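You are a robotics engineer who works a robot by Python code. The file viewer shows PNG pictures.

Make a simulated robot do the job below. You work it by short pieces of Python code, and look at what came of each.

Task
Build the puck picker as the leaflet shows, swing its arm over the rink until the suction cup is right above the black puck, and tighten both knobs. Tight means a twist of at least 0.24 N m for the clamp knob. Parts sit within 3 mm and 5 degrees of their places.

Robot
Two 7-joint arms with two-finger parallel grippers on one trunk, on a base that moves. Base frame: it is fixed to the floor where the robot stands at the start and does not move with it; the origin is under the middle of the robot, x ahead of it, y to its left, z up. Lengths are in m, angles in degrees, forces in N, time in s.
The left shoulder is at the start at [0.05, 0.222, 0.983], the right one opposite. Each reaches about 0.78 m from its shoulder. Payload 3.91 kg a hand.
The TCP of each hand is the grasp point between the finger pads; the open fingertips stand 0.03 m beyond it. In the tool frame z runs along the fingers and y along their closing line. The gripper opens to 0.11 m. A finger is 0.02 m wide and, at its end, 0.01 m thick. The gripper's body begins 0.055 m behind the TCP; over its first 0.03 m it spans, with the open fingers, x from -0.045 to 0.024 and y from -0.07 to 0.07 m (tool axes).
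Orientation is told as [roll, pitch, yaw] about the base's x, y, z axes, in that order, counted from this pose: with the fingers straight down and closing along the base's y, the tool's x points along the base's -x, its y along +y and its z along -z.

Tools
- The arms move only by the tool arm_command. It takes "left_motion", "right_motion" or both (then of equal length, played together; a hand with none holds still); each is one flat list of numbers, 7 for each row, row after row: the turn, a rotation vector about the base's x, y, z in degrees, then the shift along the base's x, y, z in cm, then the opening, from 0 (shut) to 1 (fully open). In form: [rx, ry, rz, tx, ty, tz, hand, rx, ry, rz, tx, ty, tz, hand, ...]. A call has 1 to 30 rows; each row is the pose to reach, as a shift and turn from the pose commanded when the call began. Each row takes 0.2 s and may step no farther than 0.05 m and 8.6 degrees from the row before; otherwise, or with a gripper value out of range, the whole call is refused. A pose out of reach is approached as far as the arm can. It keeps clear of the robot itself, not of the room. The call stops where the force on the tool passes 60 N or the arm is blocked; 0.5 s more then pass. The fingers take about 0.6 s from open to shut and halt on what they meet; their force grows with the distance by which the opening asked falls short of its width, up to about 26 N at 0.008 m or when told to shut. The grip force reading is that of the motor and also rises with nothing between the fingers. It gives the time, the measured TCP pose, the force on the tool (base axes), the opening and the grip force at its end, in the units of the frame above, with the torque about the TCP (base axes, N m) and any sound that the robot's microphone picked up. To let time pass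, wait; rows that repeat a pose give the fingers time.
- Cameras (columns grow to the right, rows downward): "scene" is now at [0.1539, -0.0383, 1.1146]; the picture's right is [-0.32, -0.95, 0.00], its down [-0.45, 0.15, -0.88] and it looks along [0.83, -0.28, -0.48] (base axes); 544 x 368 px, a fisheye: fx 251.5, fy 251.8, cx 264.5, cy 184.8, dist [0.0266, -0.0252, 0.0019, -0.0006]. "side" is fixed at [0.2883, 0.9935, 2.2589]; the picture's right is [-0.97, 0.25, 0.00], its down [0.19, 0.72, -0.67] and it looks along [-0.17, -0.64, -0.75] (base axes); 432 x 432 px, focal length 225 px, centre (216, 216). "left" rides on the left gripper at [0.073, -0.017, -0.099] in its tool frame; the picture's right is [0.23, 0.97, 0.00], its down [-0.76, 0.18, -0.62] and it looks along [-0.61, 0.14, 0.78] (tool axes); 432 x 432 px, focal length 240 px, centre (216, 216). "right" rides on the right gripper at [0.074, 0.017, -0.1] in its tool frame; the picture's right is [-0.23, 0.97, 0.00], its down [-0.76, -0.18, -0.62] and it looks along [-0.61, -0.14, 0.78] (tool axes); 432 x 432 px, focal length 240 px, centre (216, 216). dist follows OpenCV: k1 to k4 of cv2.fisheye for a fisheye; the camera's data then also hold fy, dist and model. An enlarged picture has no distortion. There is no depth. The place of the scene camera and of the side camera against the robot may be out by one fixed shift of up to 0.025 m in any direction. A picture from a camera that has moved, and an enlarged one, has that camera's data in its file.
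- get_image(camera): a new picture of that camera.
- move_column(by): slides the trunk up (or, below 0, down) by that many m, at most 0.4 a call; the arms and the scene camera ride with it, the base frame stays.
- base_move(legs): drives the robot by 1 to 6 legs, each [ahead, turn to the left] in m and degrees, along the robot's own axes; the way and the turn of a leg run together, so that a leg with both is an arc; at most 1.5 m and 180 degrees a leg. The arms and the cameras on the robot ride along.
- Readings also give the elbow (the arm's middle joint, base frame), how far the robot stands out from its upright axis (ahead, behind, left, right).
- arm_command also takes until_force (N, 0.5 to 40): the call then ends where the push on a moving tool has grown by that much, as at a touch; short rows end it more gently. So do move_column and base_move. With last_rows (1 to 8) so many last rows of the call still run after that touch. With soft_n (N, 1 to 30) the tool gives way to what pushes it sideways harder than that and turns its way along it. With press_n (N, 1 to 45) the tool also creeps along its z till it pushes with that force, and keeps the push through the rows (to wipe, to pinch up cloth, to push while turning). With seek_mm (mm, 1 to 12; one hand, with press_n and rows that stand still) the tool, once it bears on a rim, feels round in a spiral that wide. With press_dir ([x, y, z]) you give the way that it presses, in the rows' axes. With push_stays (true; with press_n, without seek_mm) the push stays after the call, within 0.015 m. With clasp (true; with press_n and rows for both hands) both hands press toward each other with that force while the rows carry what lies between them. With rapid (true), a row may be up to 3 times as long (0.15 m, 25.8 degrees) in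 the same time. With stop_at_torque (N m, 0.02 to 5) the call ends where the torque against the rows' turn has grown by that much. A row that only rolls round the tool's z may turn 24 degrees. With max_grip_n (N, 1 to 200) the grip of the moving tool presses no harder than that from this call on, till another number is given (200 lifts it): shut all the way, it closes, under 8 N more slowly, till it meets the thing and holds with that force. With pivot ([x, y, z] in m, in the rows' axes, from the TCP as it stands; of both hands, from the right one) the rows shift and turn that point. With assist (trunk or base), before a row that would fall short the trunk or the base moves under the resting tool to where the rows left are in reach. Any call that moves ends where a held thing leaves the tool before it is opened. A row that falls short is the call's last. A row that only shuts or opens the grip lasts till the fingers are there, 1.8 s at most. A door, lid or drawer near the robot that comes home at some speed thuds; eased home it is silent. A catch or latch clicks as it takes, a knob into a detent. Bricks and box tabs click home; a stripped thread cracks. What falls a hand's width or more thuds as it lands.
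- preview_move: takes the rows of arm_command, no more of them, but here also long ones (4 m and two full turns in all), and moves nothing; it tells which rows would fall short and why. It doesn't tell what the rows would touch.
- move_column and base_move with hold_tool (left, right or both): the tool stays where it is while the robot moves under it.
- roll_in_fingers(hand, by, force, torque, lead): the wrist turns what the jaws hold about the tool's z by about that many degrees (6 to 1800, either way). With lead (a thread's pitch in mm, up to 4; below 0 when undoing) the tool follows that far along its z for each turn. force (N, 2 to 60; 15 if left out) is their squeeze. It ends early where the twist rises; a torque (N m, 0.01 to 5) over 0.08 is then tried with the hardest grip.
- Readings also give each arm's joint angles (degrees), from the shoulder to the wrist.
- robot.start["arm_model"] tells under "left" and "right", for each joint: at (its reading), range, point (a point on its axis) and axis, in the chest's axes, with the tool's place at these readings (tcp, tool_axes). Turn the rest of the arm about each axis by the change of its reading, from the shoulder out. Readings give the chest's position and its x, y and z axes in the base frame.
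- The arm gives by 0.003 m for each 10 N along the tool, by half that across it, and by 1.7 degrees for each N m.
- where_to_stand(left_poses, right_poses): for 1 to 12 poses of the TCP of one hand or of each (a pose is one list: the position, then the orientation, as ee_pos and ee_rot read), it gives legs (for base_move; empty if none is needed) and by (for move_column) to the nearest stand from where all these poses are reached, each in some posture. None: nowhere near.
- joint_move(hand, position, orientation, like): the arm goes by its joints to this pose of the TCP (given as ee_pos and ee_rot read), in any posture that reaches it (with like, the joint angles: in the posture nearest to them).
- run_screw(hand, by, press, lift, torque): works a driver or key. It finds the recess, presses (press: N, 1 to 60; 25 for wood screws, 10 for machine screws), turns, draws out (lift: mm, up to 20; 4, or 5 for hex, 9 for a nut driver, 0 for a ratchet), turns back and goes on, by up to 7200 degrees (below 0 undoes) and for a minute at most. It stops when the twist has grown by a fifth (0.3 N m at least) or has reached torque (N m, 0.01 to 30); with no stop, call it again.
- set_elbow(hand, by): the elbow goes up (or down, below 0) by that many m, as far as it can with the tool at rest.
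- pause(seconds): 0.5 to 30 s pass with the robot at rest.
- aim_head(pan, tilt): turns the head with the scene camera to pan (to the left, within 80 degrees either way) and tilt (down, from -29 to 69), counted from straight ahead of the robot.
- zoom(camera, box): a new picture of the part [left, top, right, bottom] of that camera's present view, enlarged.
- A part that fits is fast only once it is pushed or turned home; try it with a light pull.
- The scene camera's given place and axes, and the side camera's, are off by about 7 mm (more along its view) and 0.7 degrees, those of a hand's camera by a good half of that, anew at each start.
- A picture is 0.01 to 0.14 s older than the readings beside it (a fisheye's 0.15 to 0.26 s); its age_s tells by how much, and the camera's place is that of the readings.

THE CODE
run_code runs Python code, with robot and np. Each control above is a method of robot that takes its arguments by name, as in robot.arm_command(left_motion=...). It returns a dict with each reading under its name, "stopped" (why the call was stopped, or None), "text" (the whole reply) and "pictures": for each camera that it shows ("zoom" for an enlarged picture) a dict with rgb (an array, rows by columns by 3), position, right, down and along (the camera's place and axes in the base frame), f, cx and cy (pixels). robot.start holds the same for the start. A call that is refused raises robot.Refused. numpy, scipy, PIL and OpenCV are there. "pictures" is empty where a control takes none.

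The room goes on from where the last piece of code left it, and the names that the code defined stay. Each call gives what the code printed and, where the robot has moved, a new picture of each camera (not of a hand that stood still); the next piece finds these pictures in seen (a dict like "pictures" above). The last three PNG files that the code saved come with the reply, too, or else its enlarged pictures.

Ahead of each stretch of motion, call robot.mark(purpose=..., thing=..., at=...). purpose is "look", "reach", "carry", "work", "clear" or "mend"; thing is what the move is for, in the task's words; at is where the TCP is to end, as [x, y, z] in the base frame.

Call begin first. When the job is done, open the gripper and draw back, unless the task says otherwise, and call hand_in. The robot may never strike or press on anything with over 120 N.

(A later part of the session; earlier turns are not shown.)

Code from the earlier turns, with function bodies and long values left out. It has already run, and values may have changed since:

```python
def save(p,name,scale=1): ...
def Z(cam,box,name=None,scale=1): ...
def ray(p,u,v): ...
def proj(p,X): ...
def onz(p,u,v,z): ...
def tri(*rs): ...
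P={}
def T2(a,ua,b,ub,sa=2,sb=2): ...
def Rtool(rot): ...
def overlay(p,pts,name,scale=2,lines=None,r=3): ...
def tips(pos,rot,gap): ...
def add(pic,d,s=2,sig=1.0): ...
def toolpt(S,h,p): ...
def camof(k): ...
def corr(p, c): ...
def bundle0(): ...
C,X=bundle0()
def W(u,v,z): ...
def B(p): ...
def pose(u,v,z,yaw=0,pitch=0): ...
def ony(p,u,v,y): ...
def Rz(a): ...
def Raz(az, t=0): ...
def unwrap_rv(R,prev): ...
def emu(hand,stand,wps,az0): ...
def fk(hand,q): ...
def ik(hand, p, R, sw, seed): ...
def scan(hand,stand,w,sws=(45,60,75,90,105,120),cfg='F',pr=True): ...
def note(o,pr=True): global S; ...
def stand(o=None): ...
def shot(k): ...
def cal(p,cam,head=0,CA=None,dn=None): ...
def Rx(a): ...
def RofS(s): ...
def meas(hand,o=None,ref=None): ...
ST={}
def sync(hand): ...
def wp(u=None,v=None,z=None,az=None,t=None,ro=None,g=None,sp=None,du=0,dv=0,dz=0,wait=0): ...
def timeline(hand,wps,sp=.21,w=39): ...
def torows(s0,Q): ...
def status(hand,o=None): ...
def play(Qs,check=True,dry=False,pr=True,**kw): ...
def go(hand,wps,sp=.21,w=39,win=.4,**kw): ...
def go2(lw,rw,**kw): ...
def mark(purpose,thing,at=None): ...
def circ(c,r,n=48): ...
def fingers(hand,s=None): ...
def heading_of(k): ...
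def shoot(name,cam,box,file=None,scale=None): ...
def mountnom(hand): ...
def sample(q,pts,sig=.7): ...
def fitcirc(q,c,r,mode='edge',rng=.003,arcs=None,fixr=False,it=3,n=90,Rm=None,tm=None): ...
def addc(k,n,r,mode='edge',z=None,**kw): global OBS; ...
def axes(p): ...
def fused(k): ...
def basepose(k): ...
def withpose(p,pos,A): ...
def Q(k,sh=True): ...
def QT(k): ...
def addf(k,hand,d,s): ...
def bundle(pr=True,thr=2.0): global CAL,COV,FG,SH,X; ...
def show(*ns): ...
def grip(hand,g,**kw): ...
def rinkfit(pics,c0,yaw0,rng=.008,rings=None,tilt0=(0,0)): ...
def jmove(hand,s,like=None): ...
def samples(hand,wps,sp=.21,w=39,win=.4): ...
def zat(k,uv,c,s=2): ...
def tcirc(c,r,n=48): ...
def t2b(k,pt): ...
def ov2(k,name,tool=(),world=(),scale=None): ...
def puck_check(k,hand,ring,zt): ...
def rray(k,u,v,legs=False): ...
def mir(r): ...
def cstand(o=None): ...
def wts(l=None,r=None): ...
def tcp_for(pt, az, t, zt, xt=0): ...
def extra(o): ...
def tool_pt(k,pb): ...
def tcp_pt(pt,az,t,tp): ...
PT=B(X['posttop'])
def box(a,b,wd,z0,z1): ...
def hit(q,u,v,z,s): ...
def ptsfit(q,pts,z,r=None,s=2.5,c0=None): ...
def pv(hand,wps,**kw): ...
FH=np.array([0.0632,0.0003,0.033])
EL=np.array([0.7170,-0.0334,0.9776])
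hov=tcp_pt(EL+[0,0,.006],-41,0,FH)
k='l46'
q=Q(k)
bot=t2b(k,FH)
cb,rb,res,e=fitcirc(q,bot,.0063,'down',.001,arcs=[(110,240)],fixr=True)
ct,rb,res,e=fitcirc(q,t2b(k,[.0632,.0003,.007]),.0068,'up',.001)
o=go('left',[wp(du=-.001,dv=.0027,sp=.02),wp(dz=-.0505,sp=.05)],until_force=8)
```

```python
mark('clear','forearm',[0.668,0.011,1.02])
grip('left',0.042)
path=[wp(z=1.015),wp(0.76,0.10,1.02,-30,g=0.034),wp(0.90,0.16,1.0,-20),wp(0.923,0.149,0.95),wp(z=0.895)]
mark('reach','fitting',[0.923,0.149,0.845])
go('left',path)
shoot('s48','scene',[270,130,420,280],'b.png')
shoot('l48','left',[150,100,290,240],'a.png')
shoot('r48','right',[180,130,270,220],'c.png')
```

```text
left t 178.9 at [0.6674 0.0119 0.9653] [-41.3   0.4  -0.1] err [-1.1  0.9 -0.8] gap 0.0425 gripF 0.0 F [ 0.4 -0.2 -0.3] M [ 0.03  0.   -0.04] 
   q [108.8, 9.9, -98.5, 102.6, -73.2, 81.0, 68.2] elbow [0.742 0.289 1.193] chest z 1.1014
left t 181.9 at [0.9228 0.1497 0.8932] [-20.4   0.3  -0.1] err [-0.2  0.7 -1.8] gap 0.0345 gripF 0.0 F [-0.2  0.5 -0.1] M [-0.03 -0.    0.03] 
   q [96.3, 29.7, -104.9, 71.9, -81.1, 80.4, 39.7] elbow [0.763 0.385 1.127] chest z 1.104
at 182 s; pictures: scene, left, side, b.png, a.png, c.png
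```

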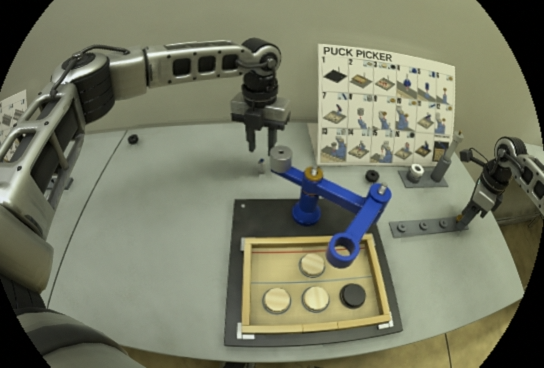

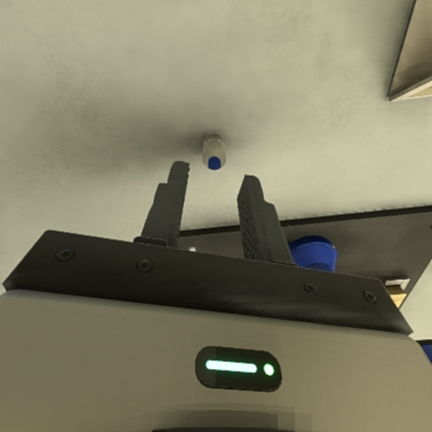

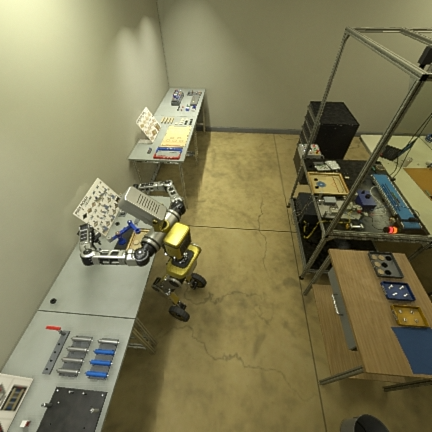

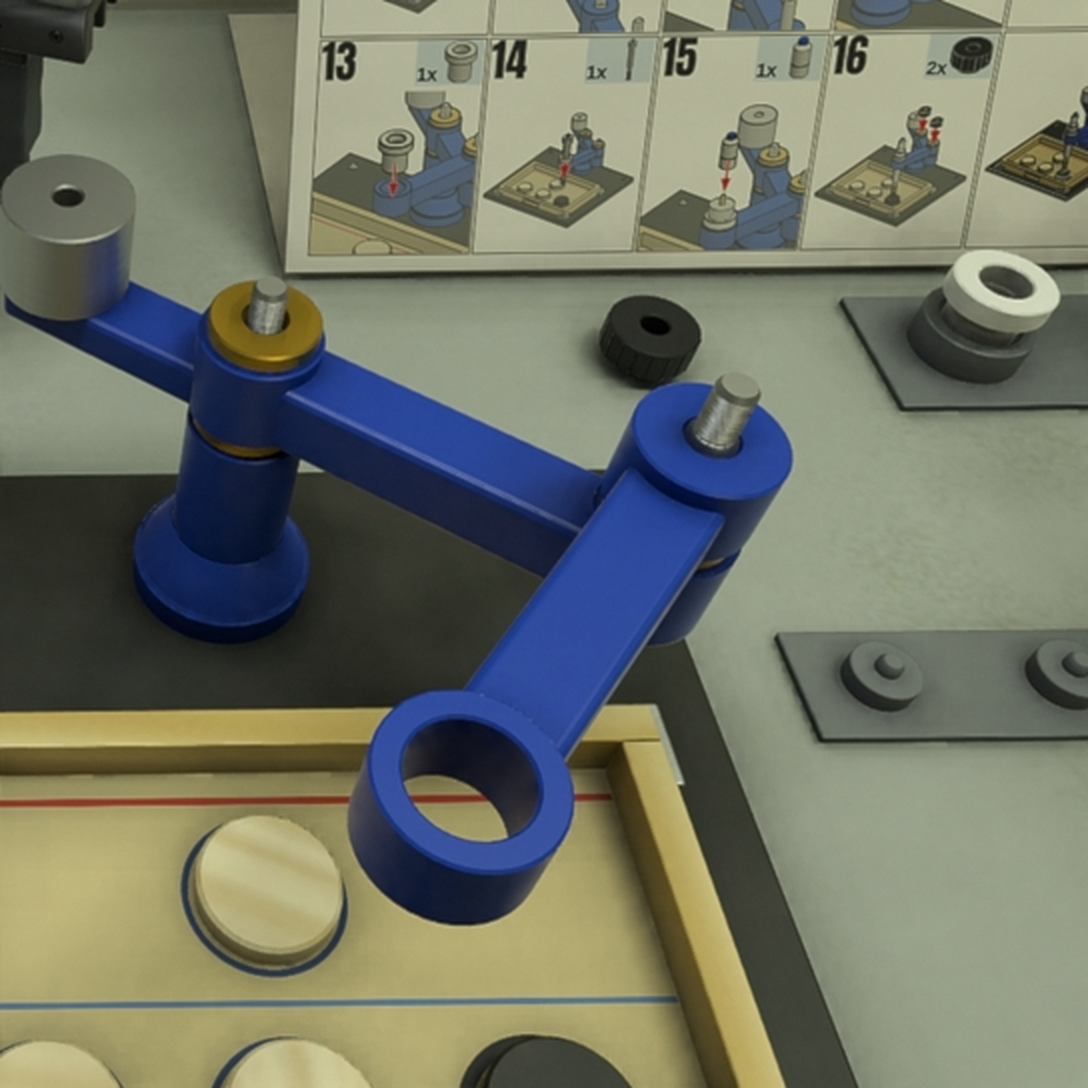

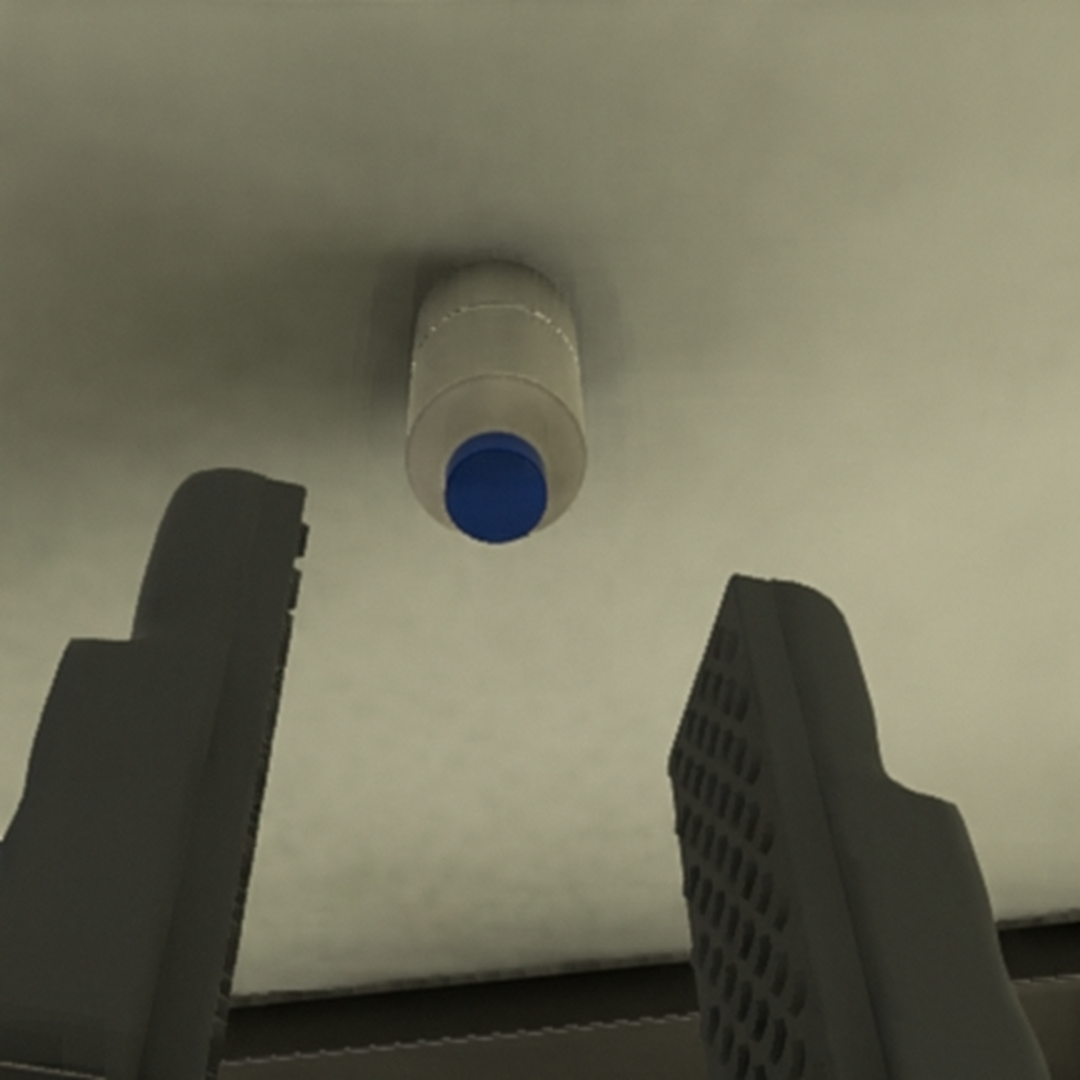

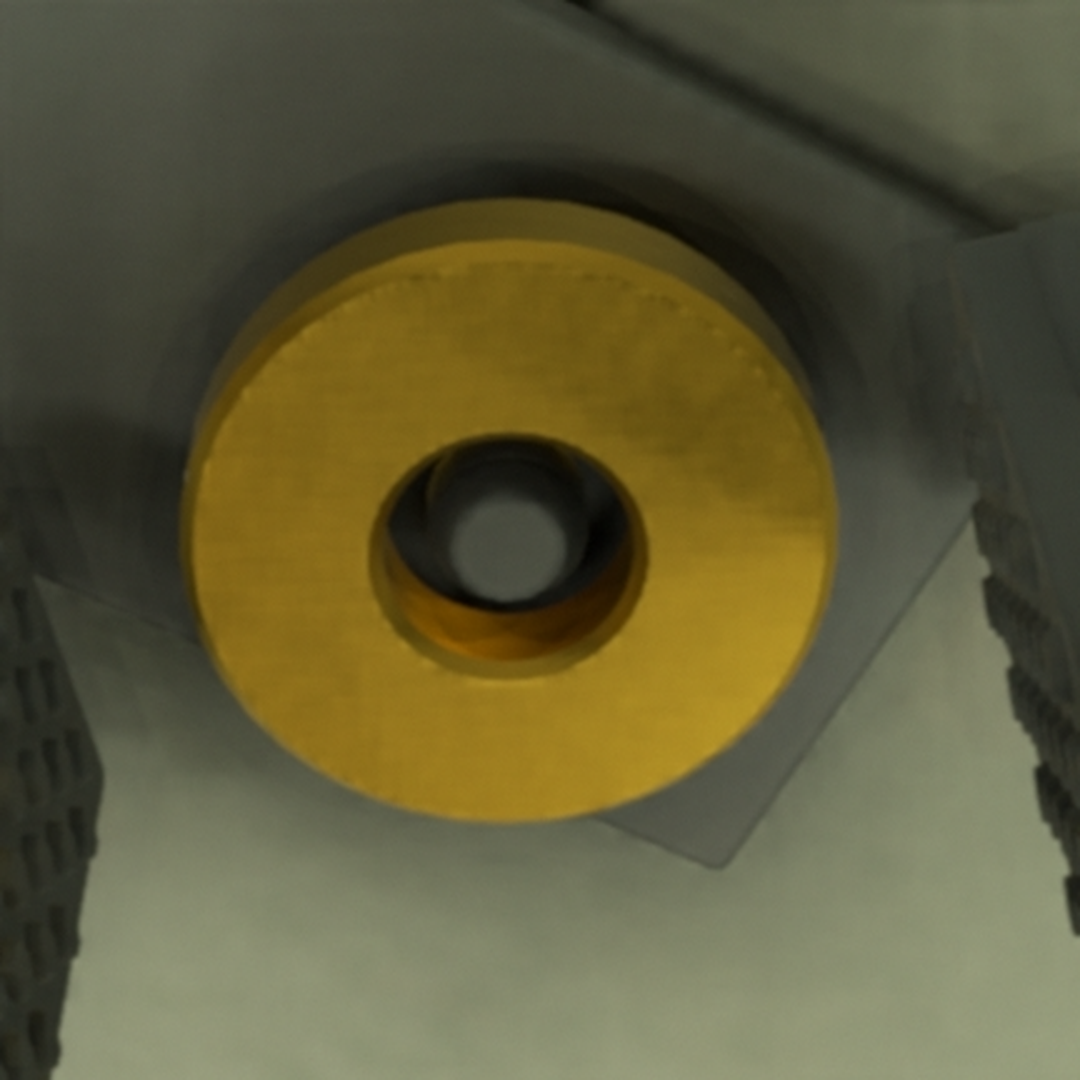

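```python
qs=Q('s48')
cb,r,res,e=fitcirc(qs,hit(qs,713,442,0.9596,2),0.0175,'edge',.0015);print('elbow boss',cb.round(4),r,res)
ctip,r,res,e=fitcirc(qs,hit(qs,470,780,0.9596,2),0.0138,'up',.0015);print('tip',ctip.round(4),r,res)
print('stud',hit(qs,738,385,0.9776,2),'post',hit(qs,271,288,PT[2],2))
mark('reach','washer',[0.7405,-0.3305,0.8415])
grip('right',0)
shoot('r49','right',[180,130,270,220])
k='r49';q=Q(k)
c,r,res,e=fitcirc(q,t2b(k,[0,0,.024])*[1,1,0]+[0,0,.8176],0.0068,'up',.002);print(c.round(4),r,res)
WT=tool_pt(k,c);print(WT.round(4))
EL=np.array([0.7160,-0.0328,0.9776])
hov=tcp_pt(EL+np.array([-.001,-.0008,.012]),40,0,WT);print(hov)
path=[wp(dz=.04),wp(0.728,-0.17,1.005),wp(hov[0],hov[1]-.02,1.025),wp(hov[0],hov[1],1.022),wp(*hov)]
mark('carry','washer',[hov[0],hov[1],0.99])
go('right',path)
shoot('r50','right',[180,130,270,220],'a.png')
shoot('s50','scene',[330,125,430,225],'b.png')
```

```text
elbow boss [ 0.7142 -0.0319  0.9596] 0.01807435031427631 0.1659646546060614
tip [0.6271 0.0455 0.9596] 0.013705166484292168 0.2092080627481372
stud [ 0.7149 -0.032   0.9776] post [0.7829 0.0598 0.9454]
right t 182.9 at [ 0.7396 -0.3299  0.8405] [40.  0.  0.] err [-0.9  0.6 -2. ] gap 0.031 gripF 26.4 F [ 0.1 -0.1  0.2] M [-0.04 -0.03  0.02] 
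   q [81.1, 47.4, -89.0, 71.1, -94.0, 82.8, -35.4] elbow [ 0.454 -0.333  1.072] chest z 1.104
[ 0.7403 -0.3292  0.8176] 0.0068122857524840295 0.0177586514717408
[ 0.0011 -0.      0.0236]
[ 0.7141 -0.0343  1.0132]
right t 185.8 at [ 0.7147 -0.0326  1.0129] [40.  0.  0.] err [ 0.5  1.7 -0.3] gap 0.031 gripF 27.0 F [-0.2  0.6  0.5] M [ 0.03 -0.01 -0.01] 
   q [99.2, 24.9, -82.3, 99.7, -79.7, 100.0, 17.0] elbow [ 0.545 -0.259  1.147] chest z 1.1038
at 186 s; pictures: scene, right, side, a.png, b.png
```

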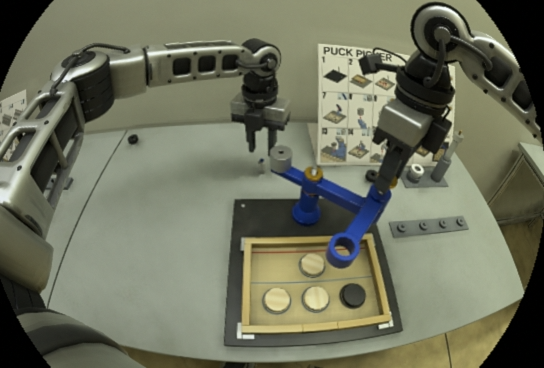

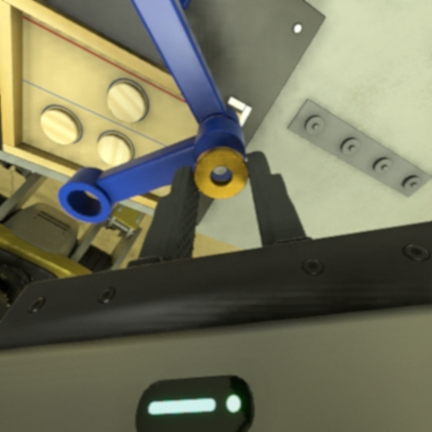

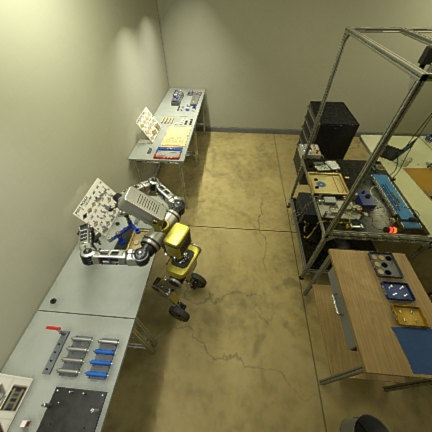

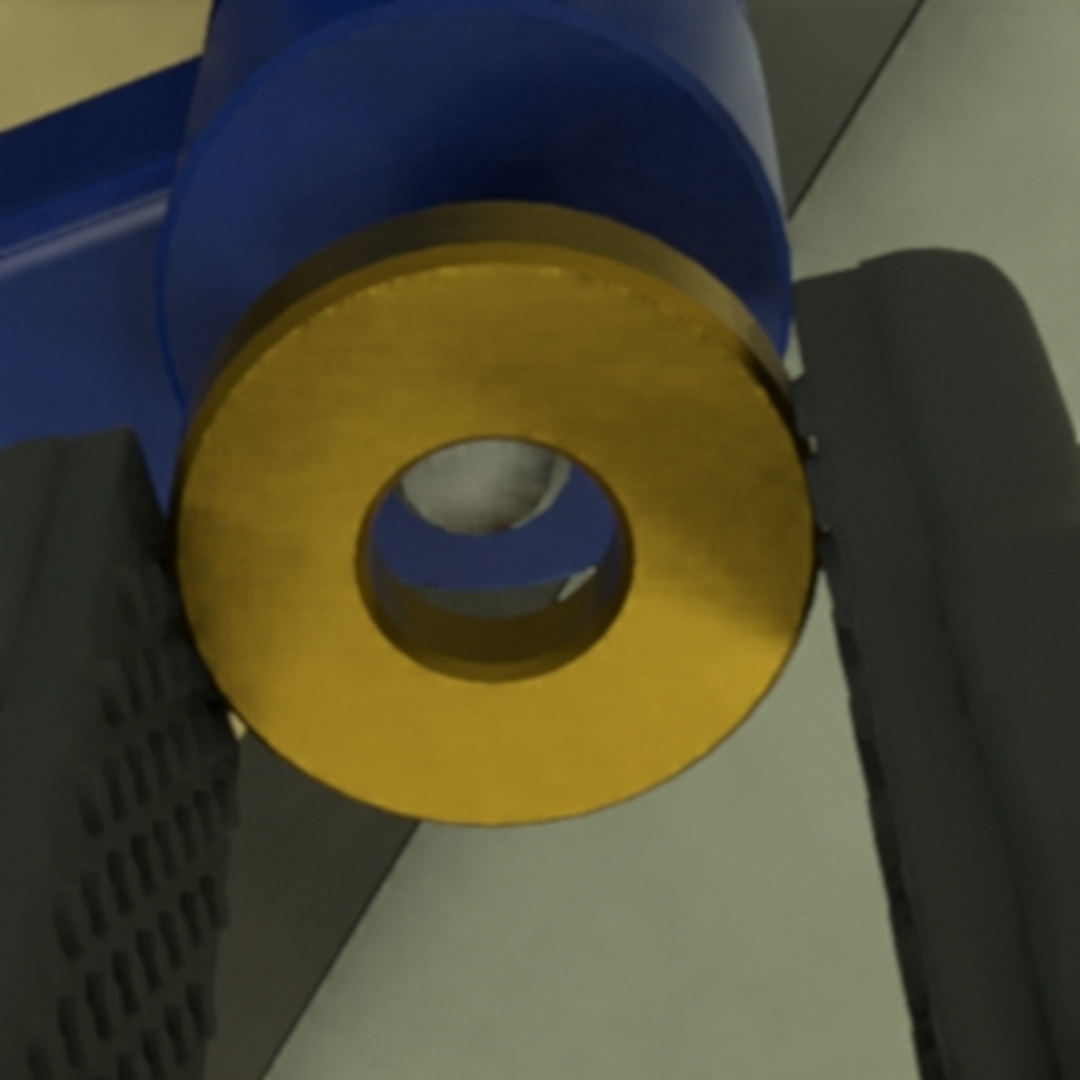

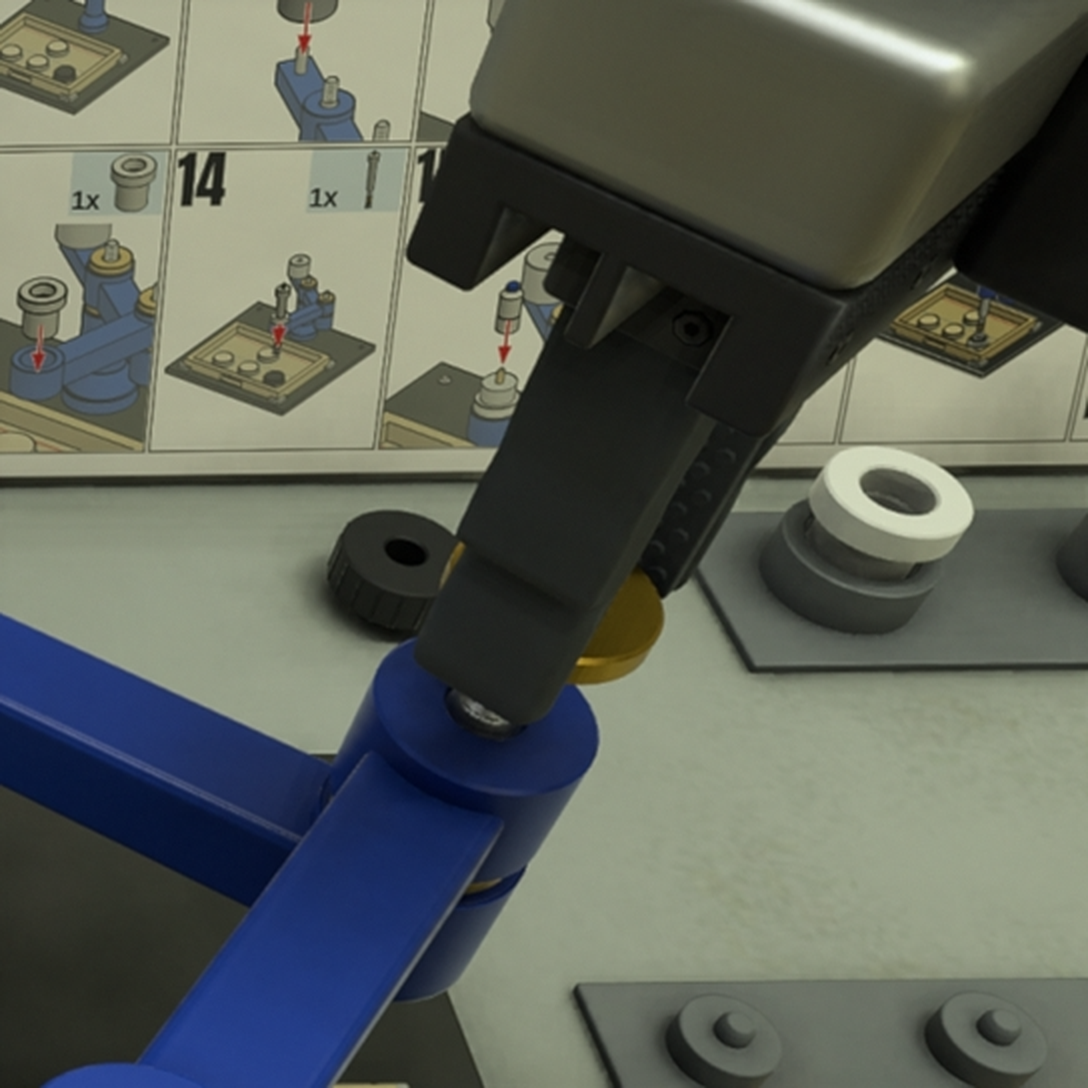

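```python
k='r50';q=Q(k)
wt=t2b(k,WT)
cwz,r,res,e=fitcirc(q,wt,0.0068,'up',.001);print('washer',cwz.round(4),r,res)
pp=[(570,465),(558,497),(530,522),(490,534),(450,531),(420,513),(400,485)]
print('tip',ptsfit(q,pp,EL[2]-.0008,c0=EL),ptsfit(q,pp,EL[2]-.0008,.0048,c0=EL))
print('boss',ptsfit(q,[(178,400),(160,290),(185,170),(270,62),(390,8),(560,10),(690,85),(765,190),(789,290),(450,589),(540,583)],0.959,c0=EL))
qs=Q('s50')
cb,r,res,e=fitcirc(qs,hit(qs,487,712,0.9596,2),0.0175,'edge',.0015,arcs=[(100,300)]);print('boss',cb.round(4),r,res)
print('washer bottom',ptsfit(qs,[(575,685),(610,680),(640,664),(659,638)],cwz[2]-.0053,.016,s=2,c0=cwz))
```

```text
washer [ 0.7153 -0.0323  0.9894] 0.006819967866504025 0.02362472613610814
tip (array([ 0.7143, -0.0322,  0.0046]), np.float64(0.055)) (array([ 0.7145, -0.032 ]), np.float64(0.138))
boss (array([ 0.7138, -0.0318,  0.0179]), np.float64(0.229))
boss [ 0.7142 -0.0318  0.9596] 0.018101938933556865 0.10140903470648444
washer bottom (array([ 0.7147, -0.0337]), np.float64(0.414))
at 186 s; pictures: none, as the robot has not moved
```

```python
o=go('right',[wp(du=-.0006,dv=.0006,dz=-.002,sp=.025),wp(dz=-.023,sp=.05)],until_force=4)
print(o['stopped'])
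shoot('r51','right',[180,130,270,220],'a.png')
shoot('s51','scene',[330,125,430,225],'b.png')
print(t2b('r51',WT))
```

```text
right t 187.3 at [ 0.714  -0.0342  0.9886] [40.   0.  -0.1] err [ 0.5 -0.5  0.4] gap 0.031 gripF 25.7 F [-0.9 -0.3  3.5] M [-0.01 -0.    0.01] 
   q [96.7, 25.4, -83.8, 101.2, -82.2, 97.7, 17.3] elbow [ 0.54  -0.263  1.138] chest z 1.1038
None
[ 0.7152 -0.0337  0.9655]
at 187 s; pictures: scene, right, side, a.png, b.png
```

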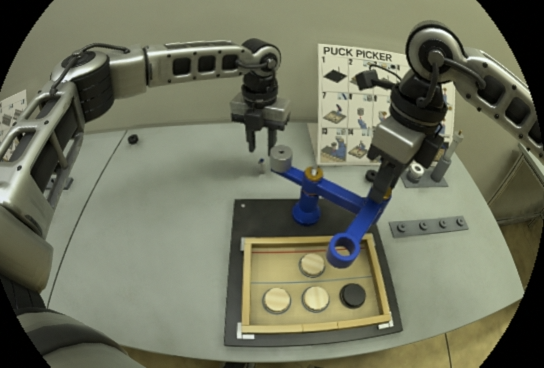

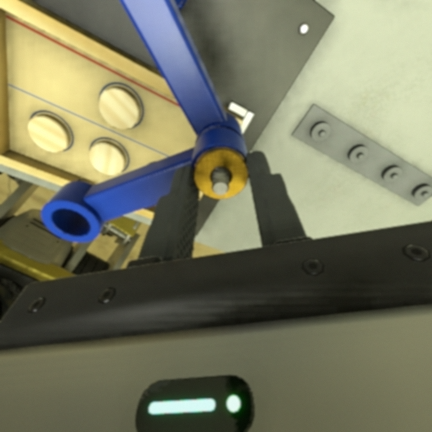

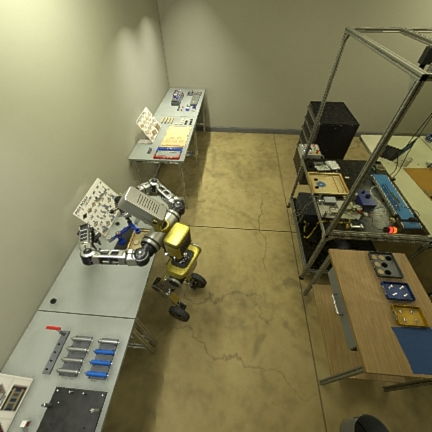

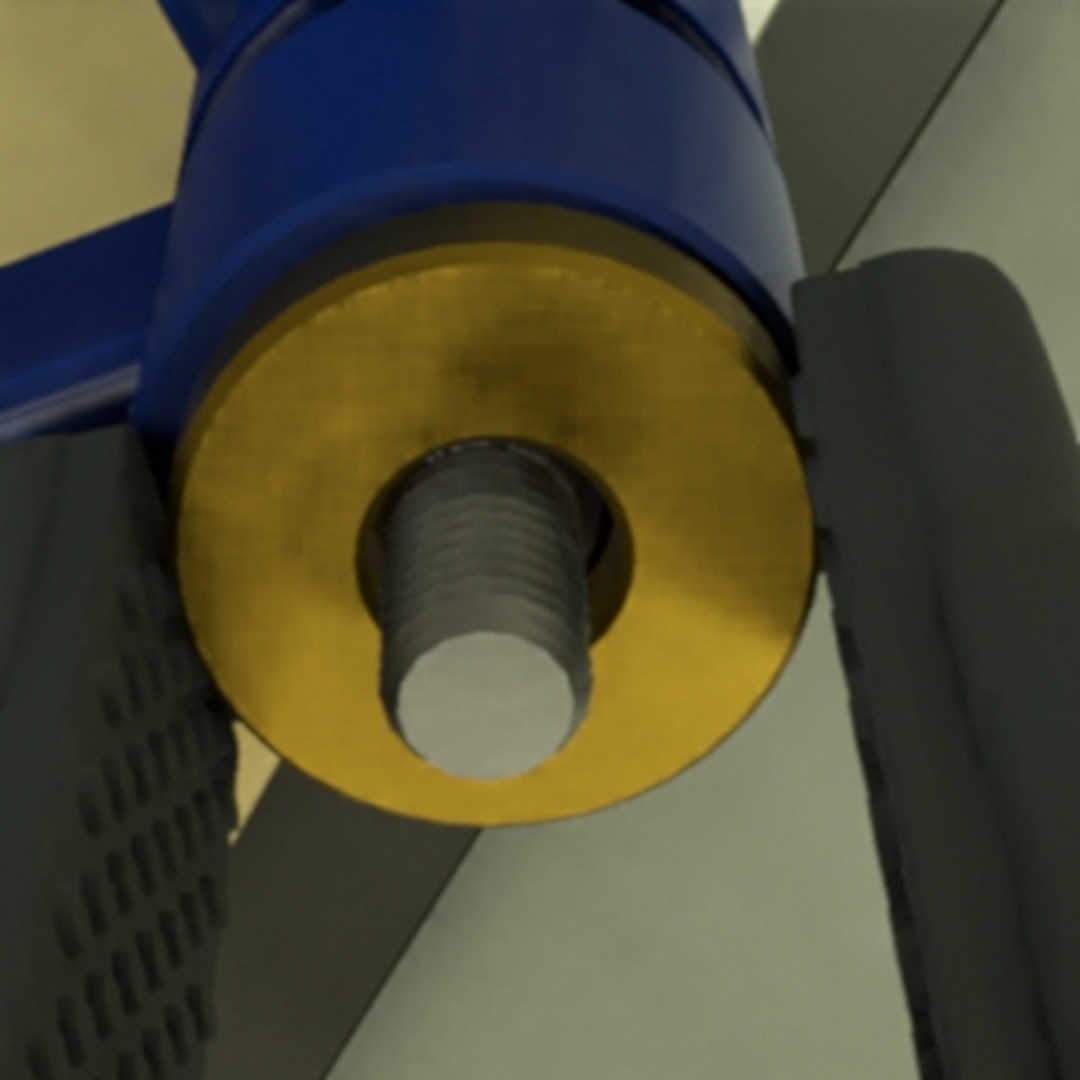

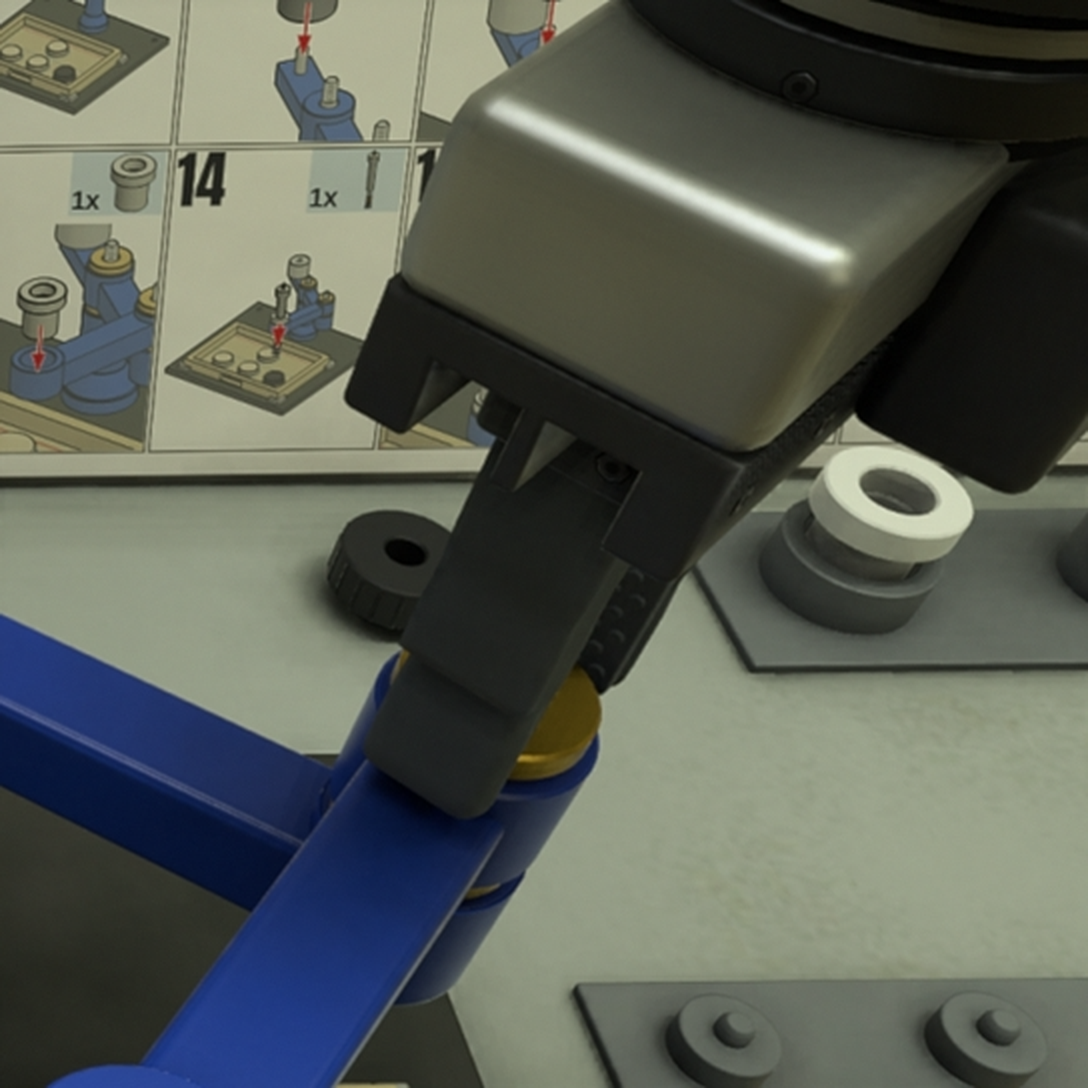

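```python
shoot('s52','scene',[385,115,475,205],'a.png')
save(P['s0_quill'],'b.png',2)
for n in ['bush','qpin','knobR','knobL','fit']: print(n,B(X[n]).round(4))
print([k for k in X])
```

```text
bush [ 0.8924 -0.2455  0.8396]
qpin [ 0.891  -0.325   0.9678]
knobR [ 0.8919 -0.1205  0.8198]
knobL [1.0686 0.5505 0.8194]
fit [0.9231 0.1494 0.8398]
['BL', 'BR', 'FL', 'FR', 'bBL', 'bBR', 'bFL', 'bFR', 'bush', 'cB', 'cK', 'cL', 'cM', 'cone', 'cw', 'fabig', 'fasmall', 'fit', 'knobL', 'knobR', 'p1', 'p2', 'p3', 'pK', 'postbase', 'posttop', 'qpin', 'rBL', 'rBR', 'rFL', 'rFR', 'screwL', 'screwR', 'sleeve', 'stud', 'tailpin', 'uahub', 'w1', 'w2', 'w3', 'w4', 'dB', 'dL', 'dM', 'dK']
at 187 s; pictures: a.png, b.png
```

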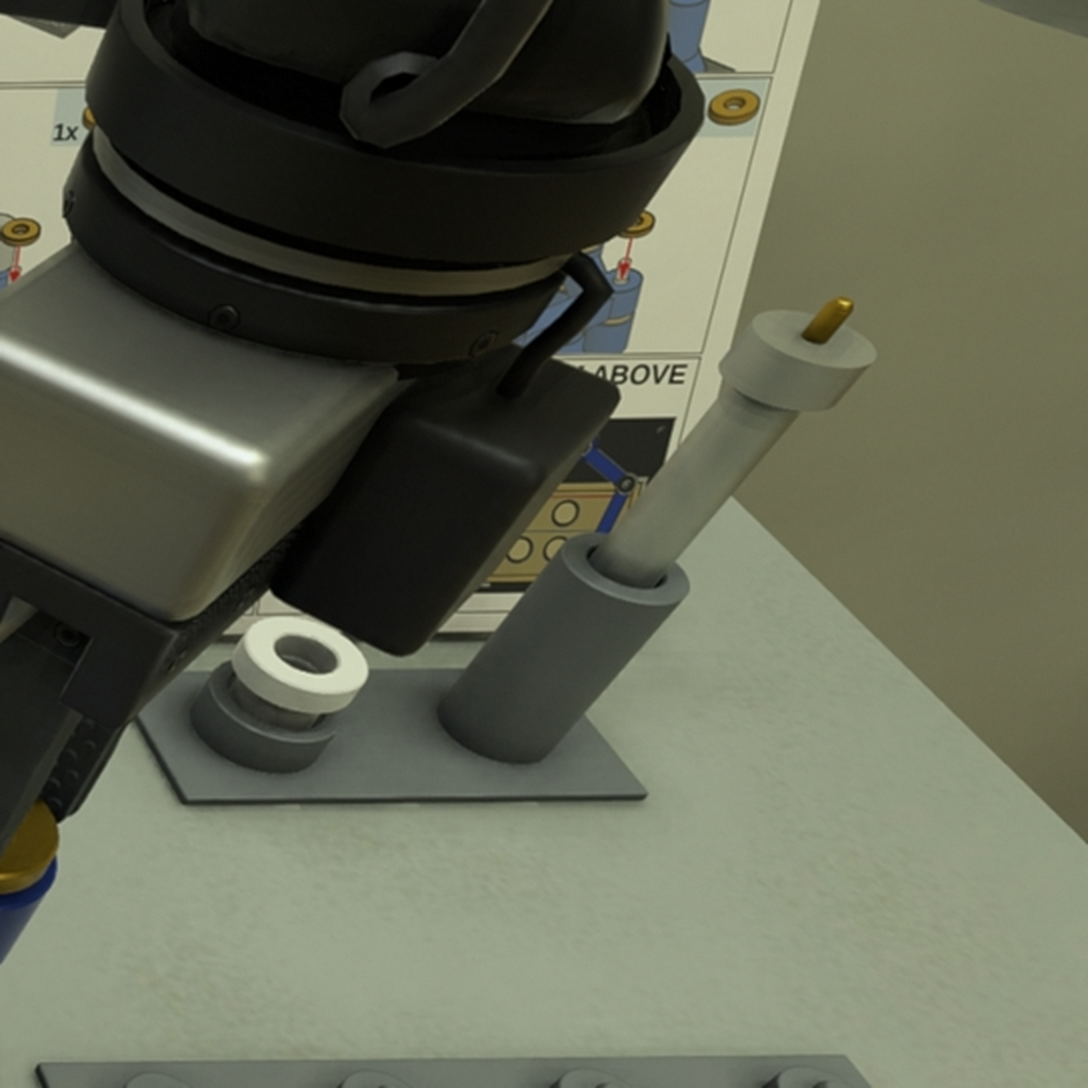

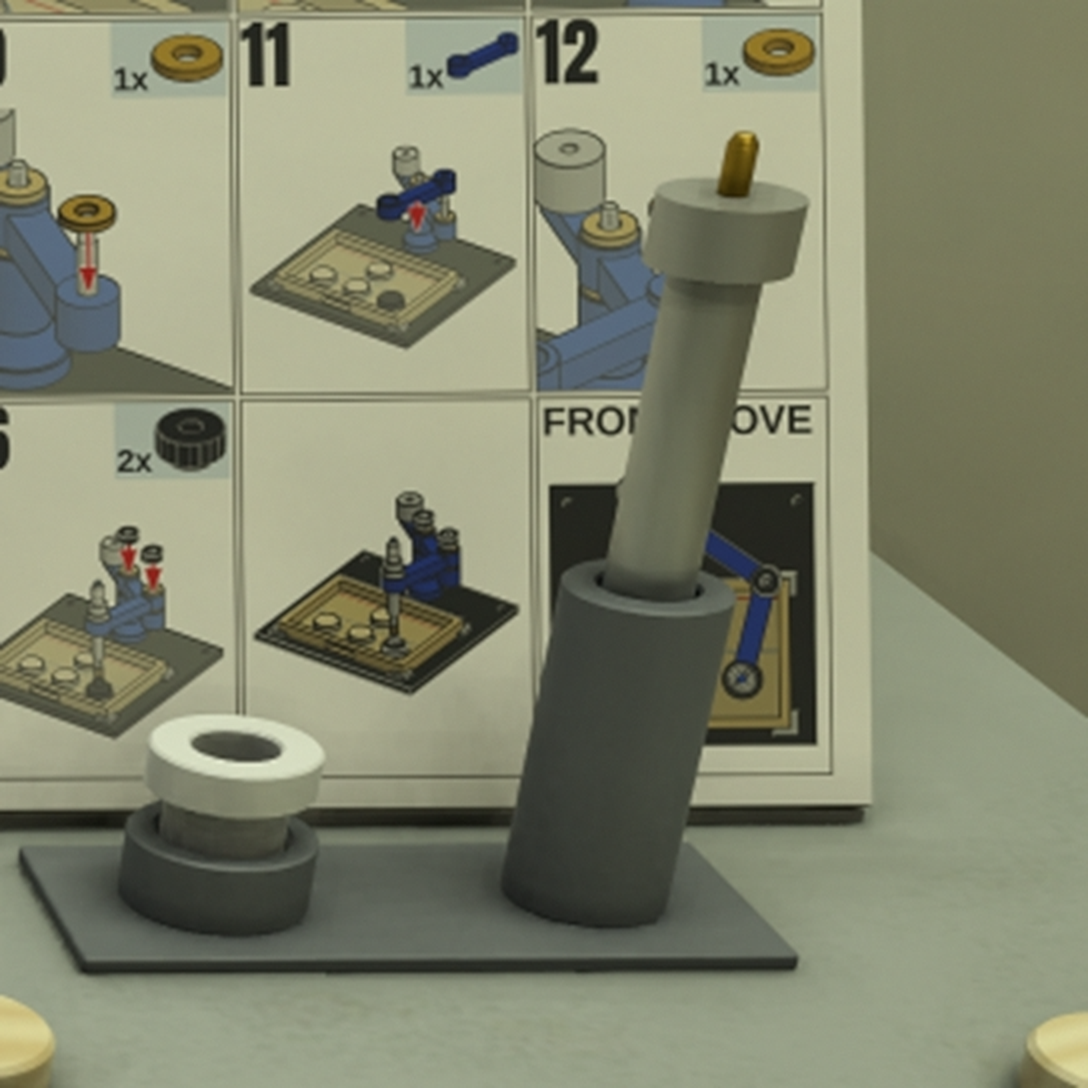

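```python
mark('clear','washer',[0.714,-0.034,1.02])
q=ST['right'].copy();q[2]+=.001;q[6]=.046
play({'right':np.array([q,q,q])},check=False,pr=False)
bu=B(X['bush'])
gp=tcp_for([bu[0],bu[1],0.8345],-25,25,0.025,-0.003);print(gp)
path=[wp(z=1.02),wp(0.79,-0.12,1.0,5,12,g=0.054),wp(gp[0]-.005,gp[1]+.003,0.94,-25,25),wp(gp[0],gp[1],gp[2]+.035)]
go('right',path,dry=True)
mark('reach','bushing',gp)
go('right',path)
shoot('r53','right',[150,110,290,250],'a.png')
shoot('s53','scene',[270,130,420,280],'b.png')
shoot('r53q','right',[0,0,432,432],'c.png',2)
```

```text
[ 0.8852 -0.2422  0.8584]
13 rows every row is in reach
right t 191.2 at [ 0.8843 -0.2403  0.8943] [-25.2  25.    0.1] err [-0.9  1.9  0.9] gap 0.054 gripF 0.1 F [-0.1  0.1 -0.4] M [ 0.01 -0.01 -0.01] 
   q [85.3, 29.1, -88.9, 66.5, -111.3, 69.5, 47.0] elbow [ 0.535 -0.275  1.081] chest z 1.1038
at 191 s; pictures: scene, right, side, a.png, b.png, c.png
```

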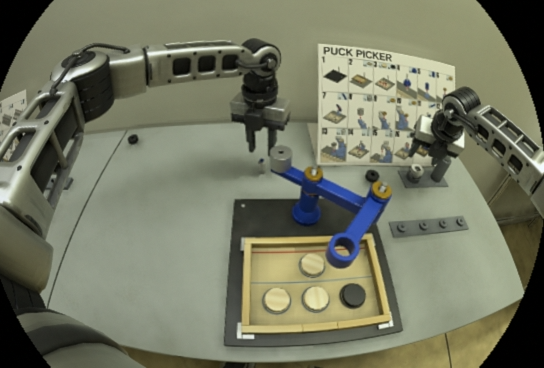

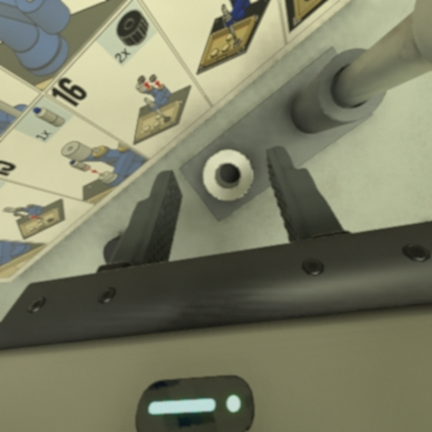

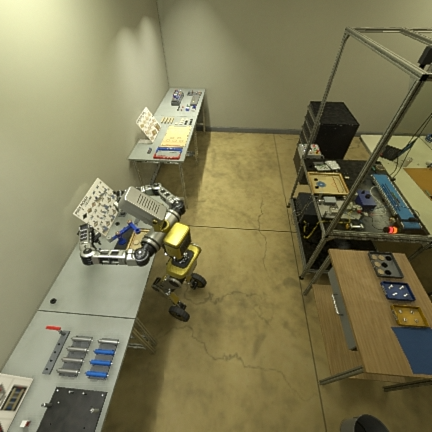

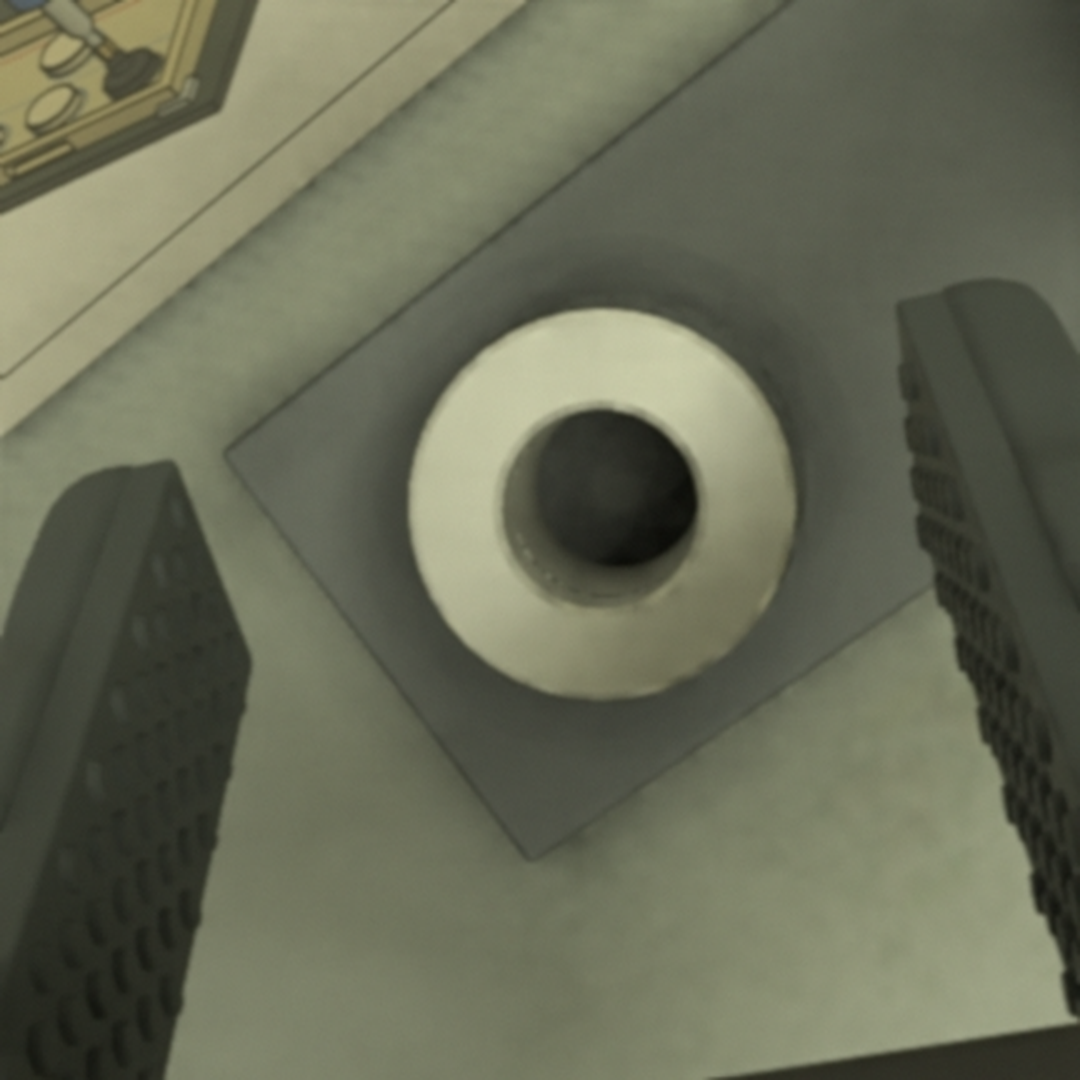

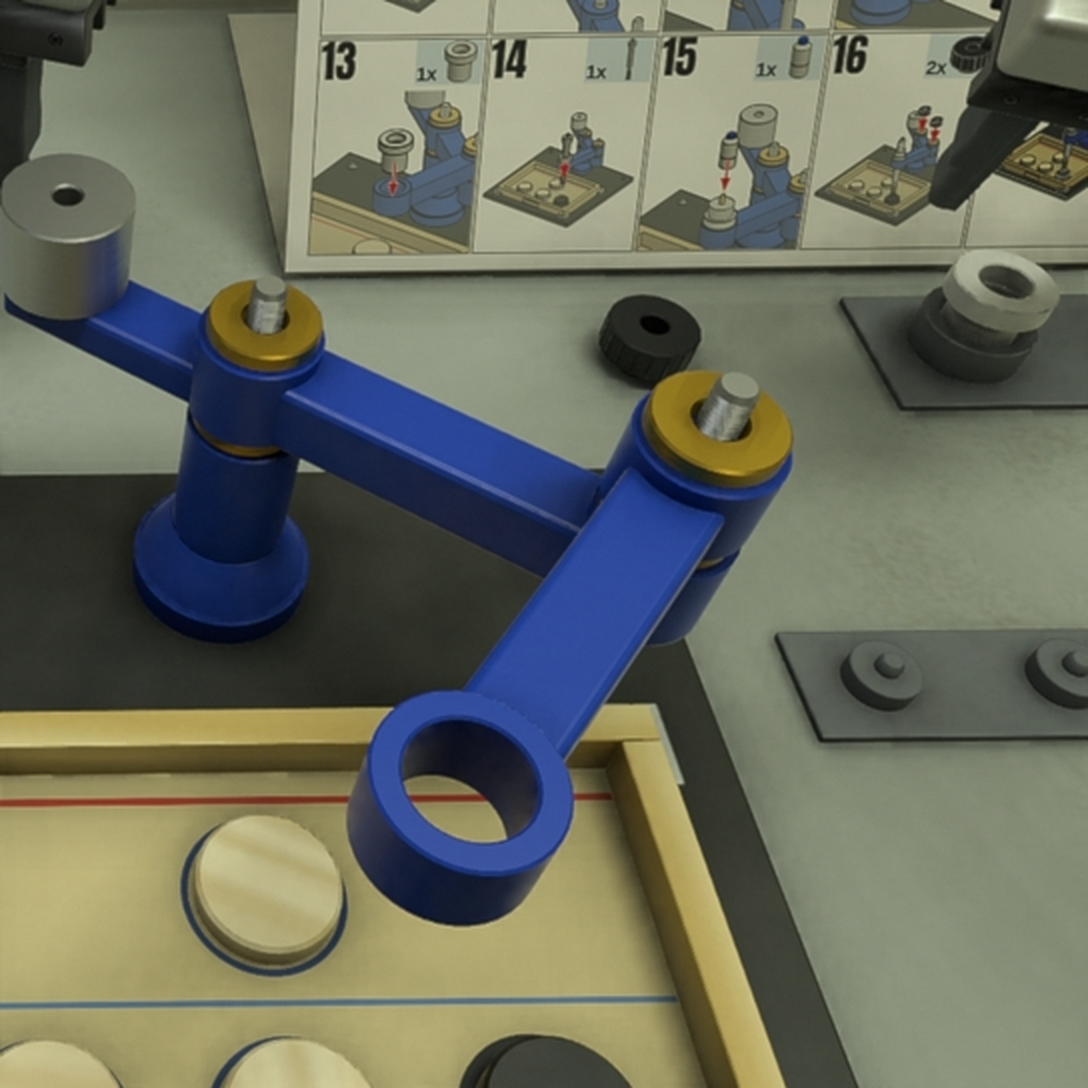

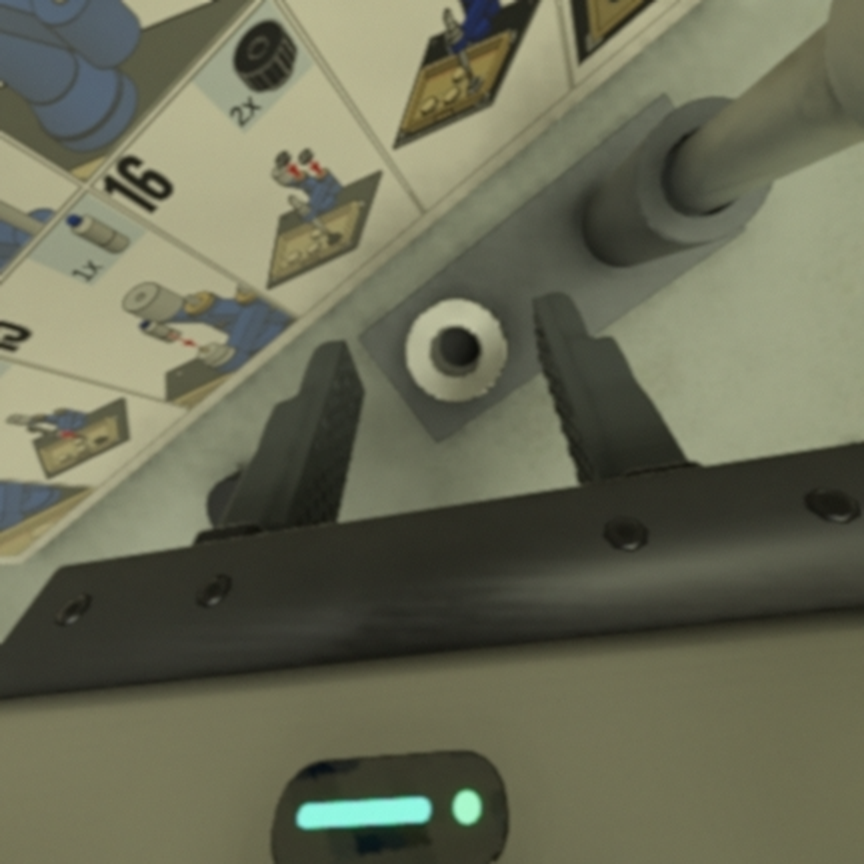

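```python
k='r53';q=Q(k)
c,r,res,e=fitcirc(q,hit(q,602,503,0.8396,2.5),0.019,'down',.002);print(c.round(4),r,res)
c2,r2,res,e=fitcirc(q,c,0.0098,'up',.002);print(c2.round(4),r2,res)
print('cam',B(q['position']).round(4))
qs=Q('s53')
c3,r3,res,e=fitcirc(qs,hit(qs,1002,281,0.8396,2),0.0098,'up',.002);print('scene',c3.round(4),r3,res)
print(tri(ray(q,*proj(q,W(*c2)[None])[0]),ray(qs,*proj(qs,W(*c3)[None])[0])),B(tri(ray(q,*proj(q,W(*c2)[None])[0]),ray(qs,*proj(qs,W(*c3)[None])[0]))[0]))
err=B(fused(k)[0])-ST['right'][:3];print(err.round(4))
s=Q('s52')
cb=np.array([c2[0],c2[1],0.8396])
ov2('s52','a.png',world=[circ(cb,.0185),circ(cb-[0,0,.009],.019),circ([cb[0],cb[1],.8196],.02),circ([.891,-.325,.955],.016),circ([.891,-.325,.941],.016),circ([.891,-.325,.877],.017),circ([.891,-.325,.8016],.017),circ([.891,-.325,.9],.009)])
```

```text
[ 0.8915 -0.2456  0.8396] 0.018012598136588034 0.03272347370880668
[ 0.8915 -0.2456  0.8396] 0.009178800748669032 0.023186894637711696
cam [ 0.8968 -0.2629  1.0142]
scene [ 0.8914 -0.2455  0.8396] 0.009066609206725978 0.18260042347287025
(array([ 0.763 , -0.5224,  0.8395]), [0.0, 0.0]) [ 0.8915 -0.2456  0.8395]
[-0.0009  0.0013  0.0009]
at 191 s; pictures: a.png
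```

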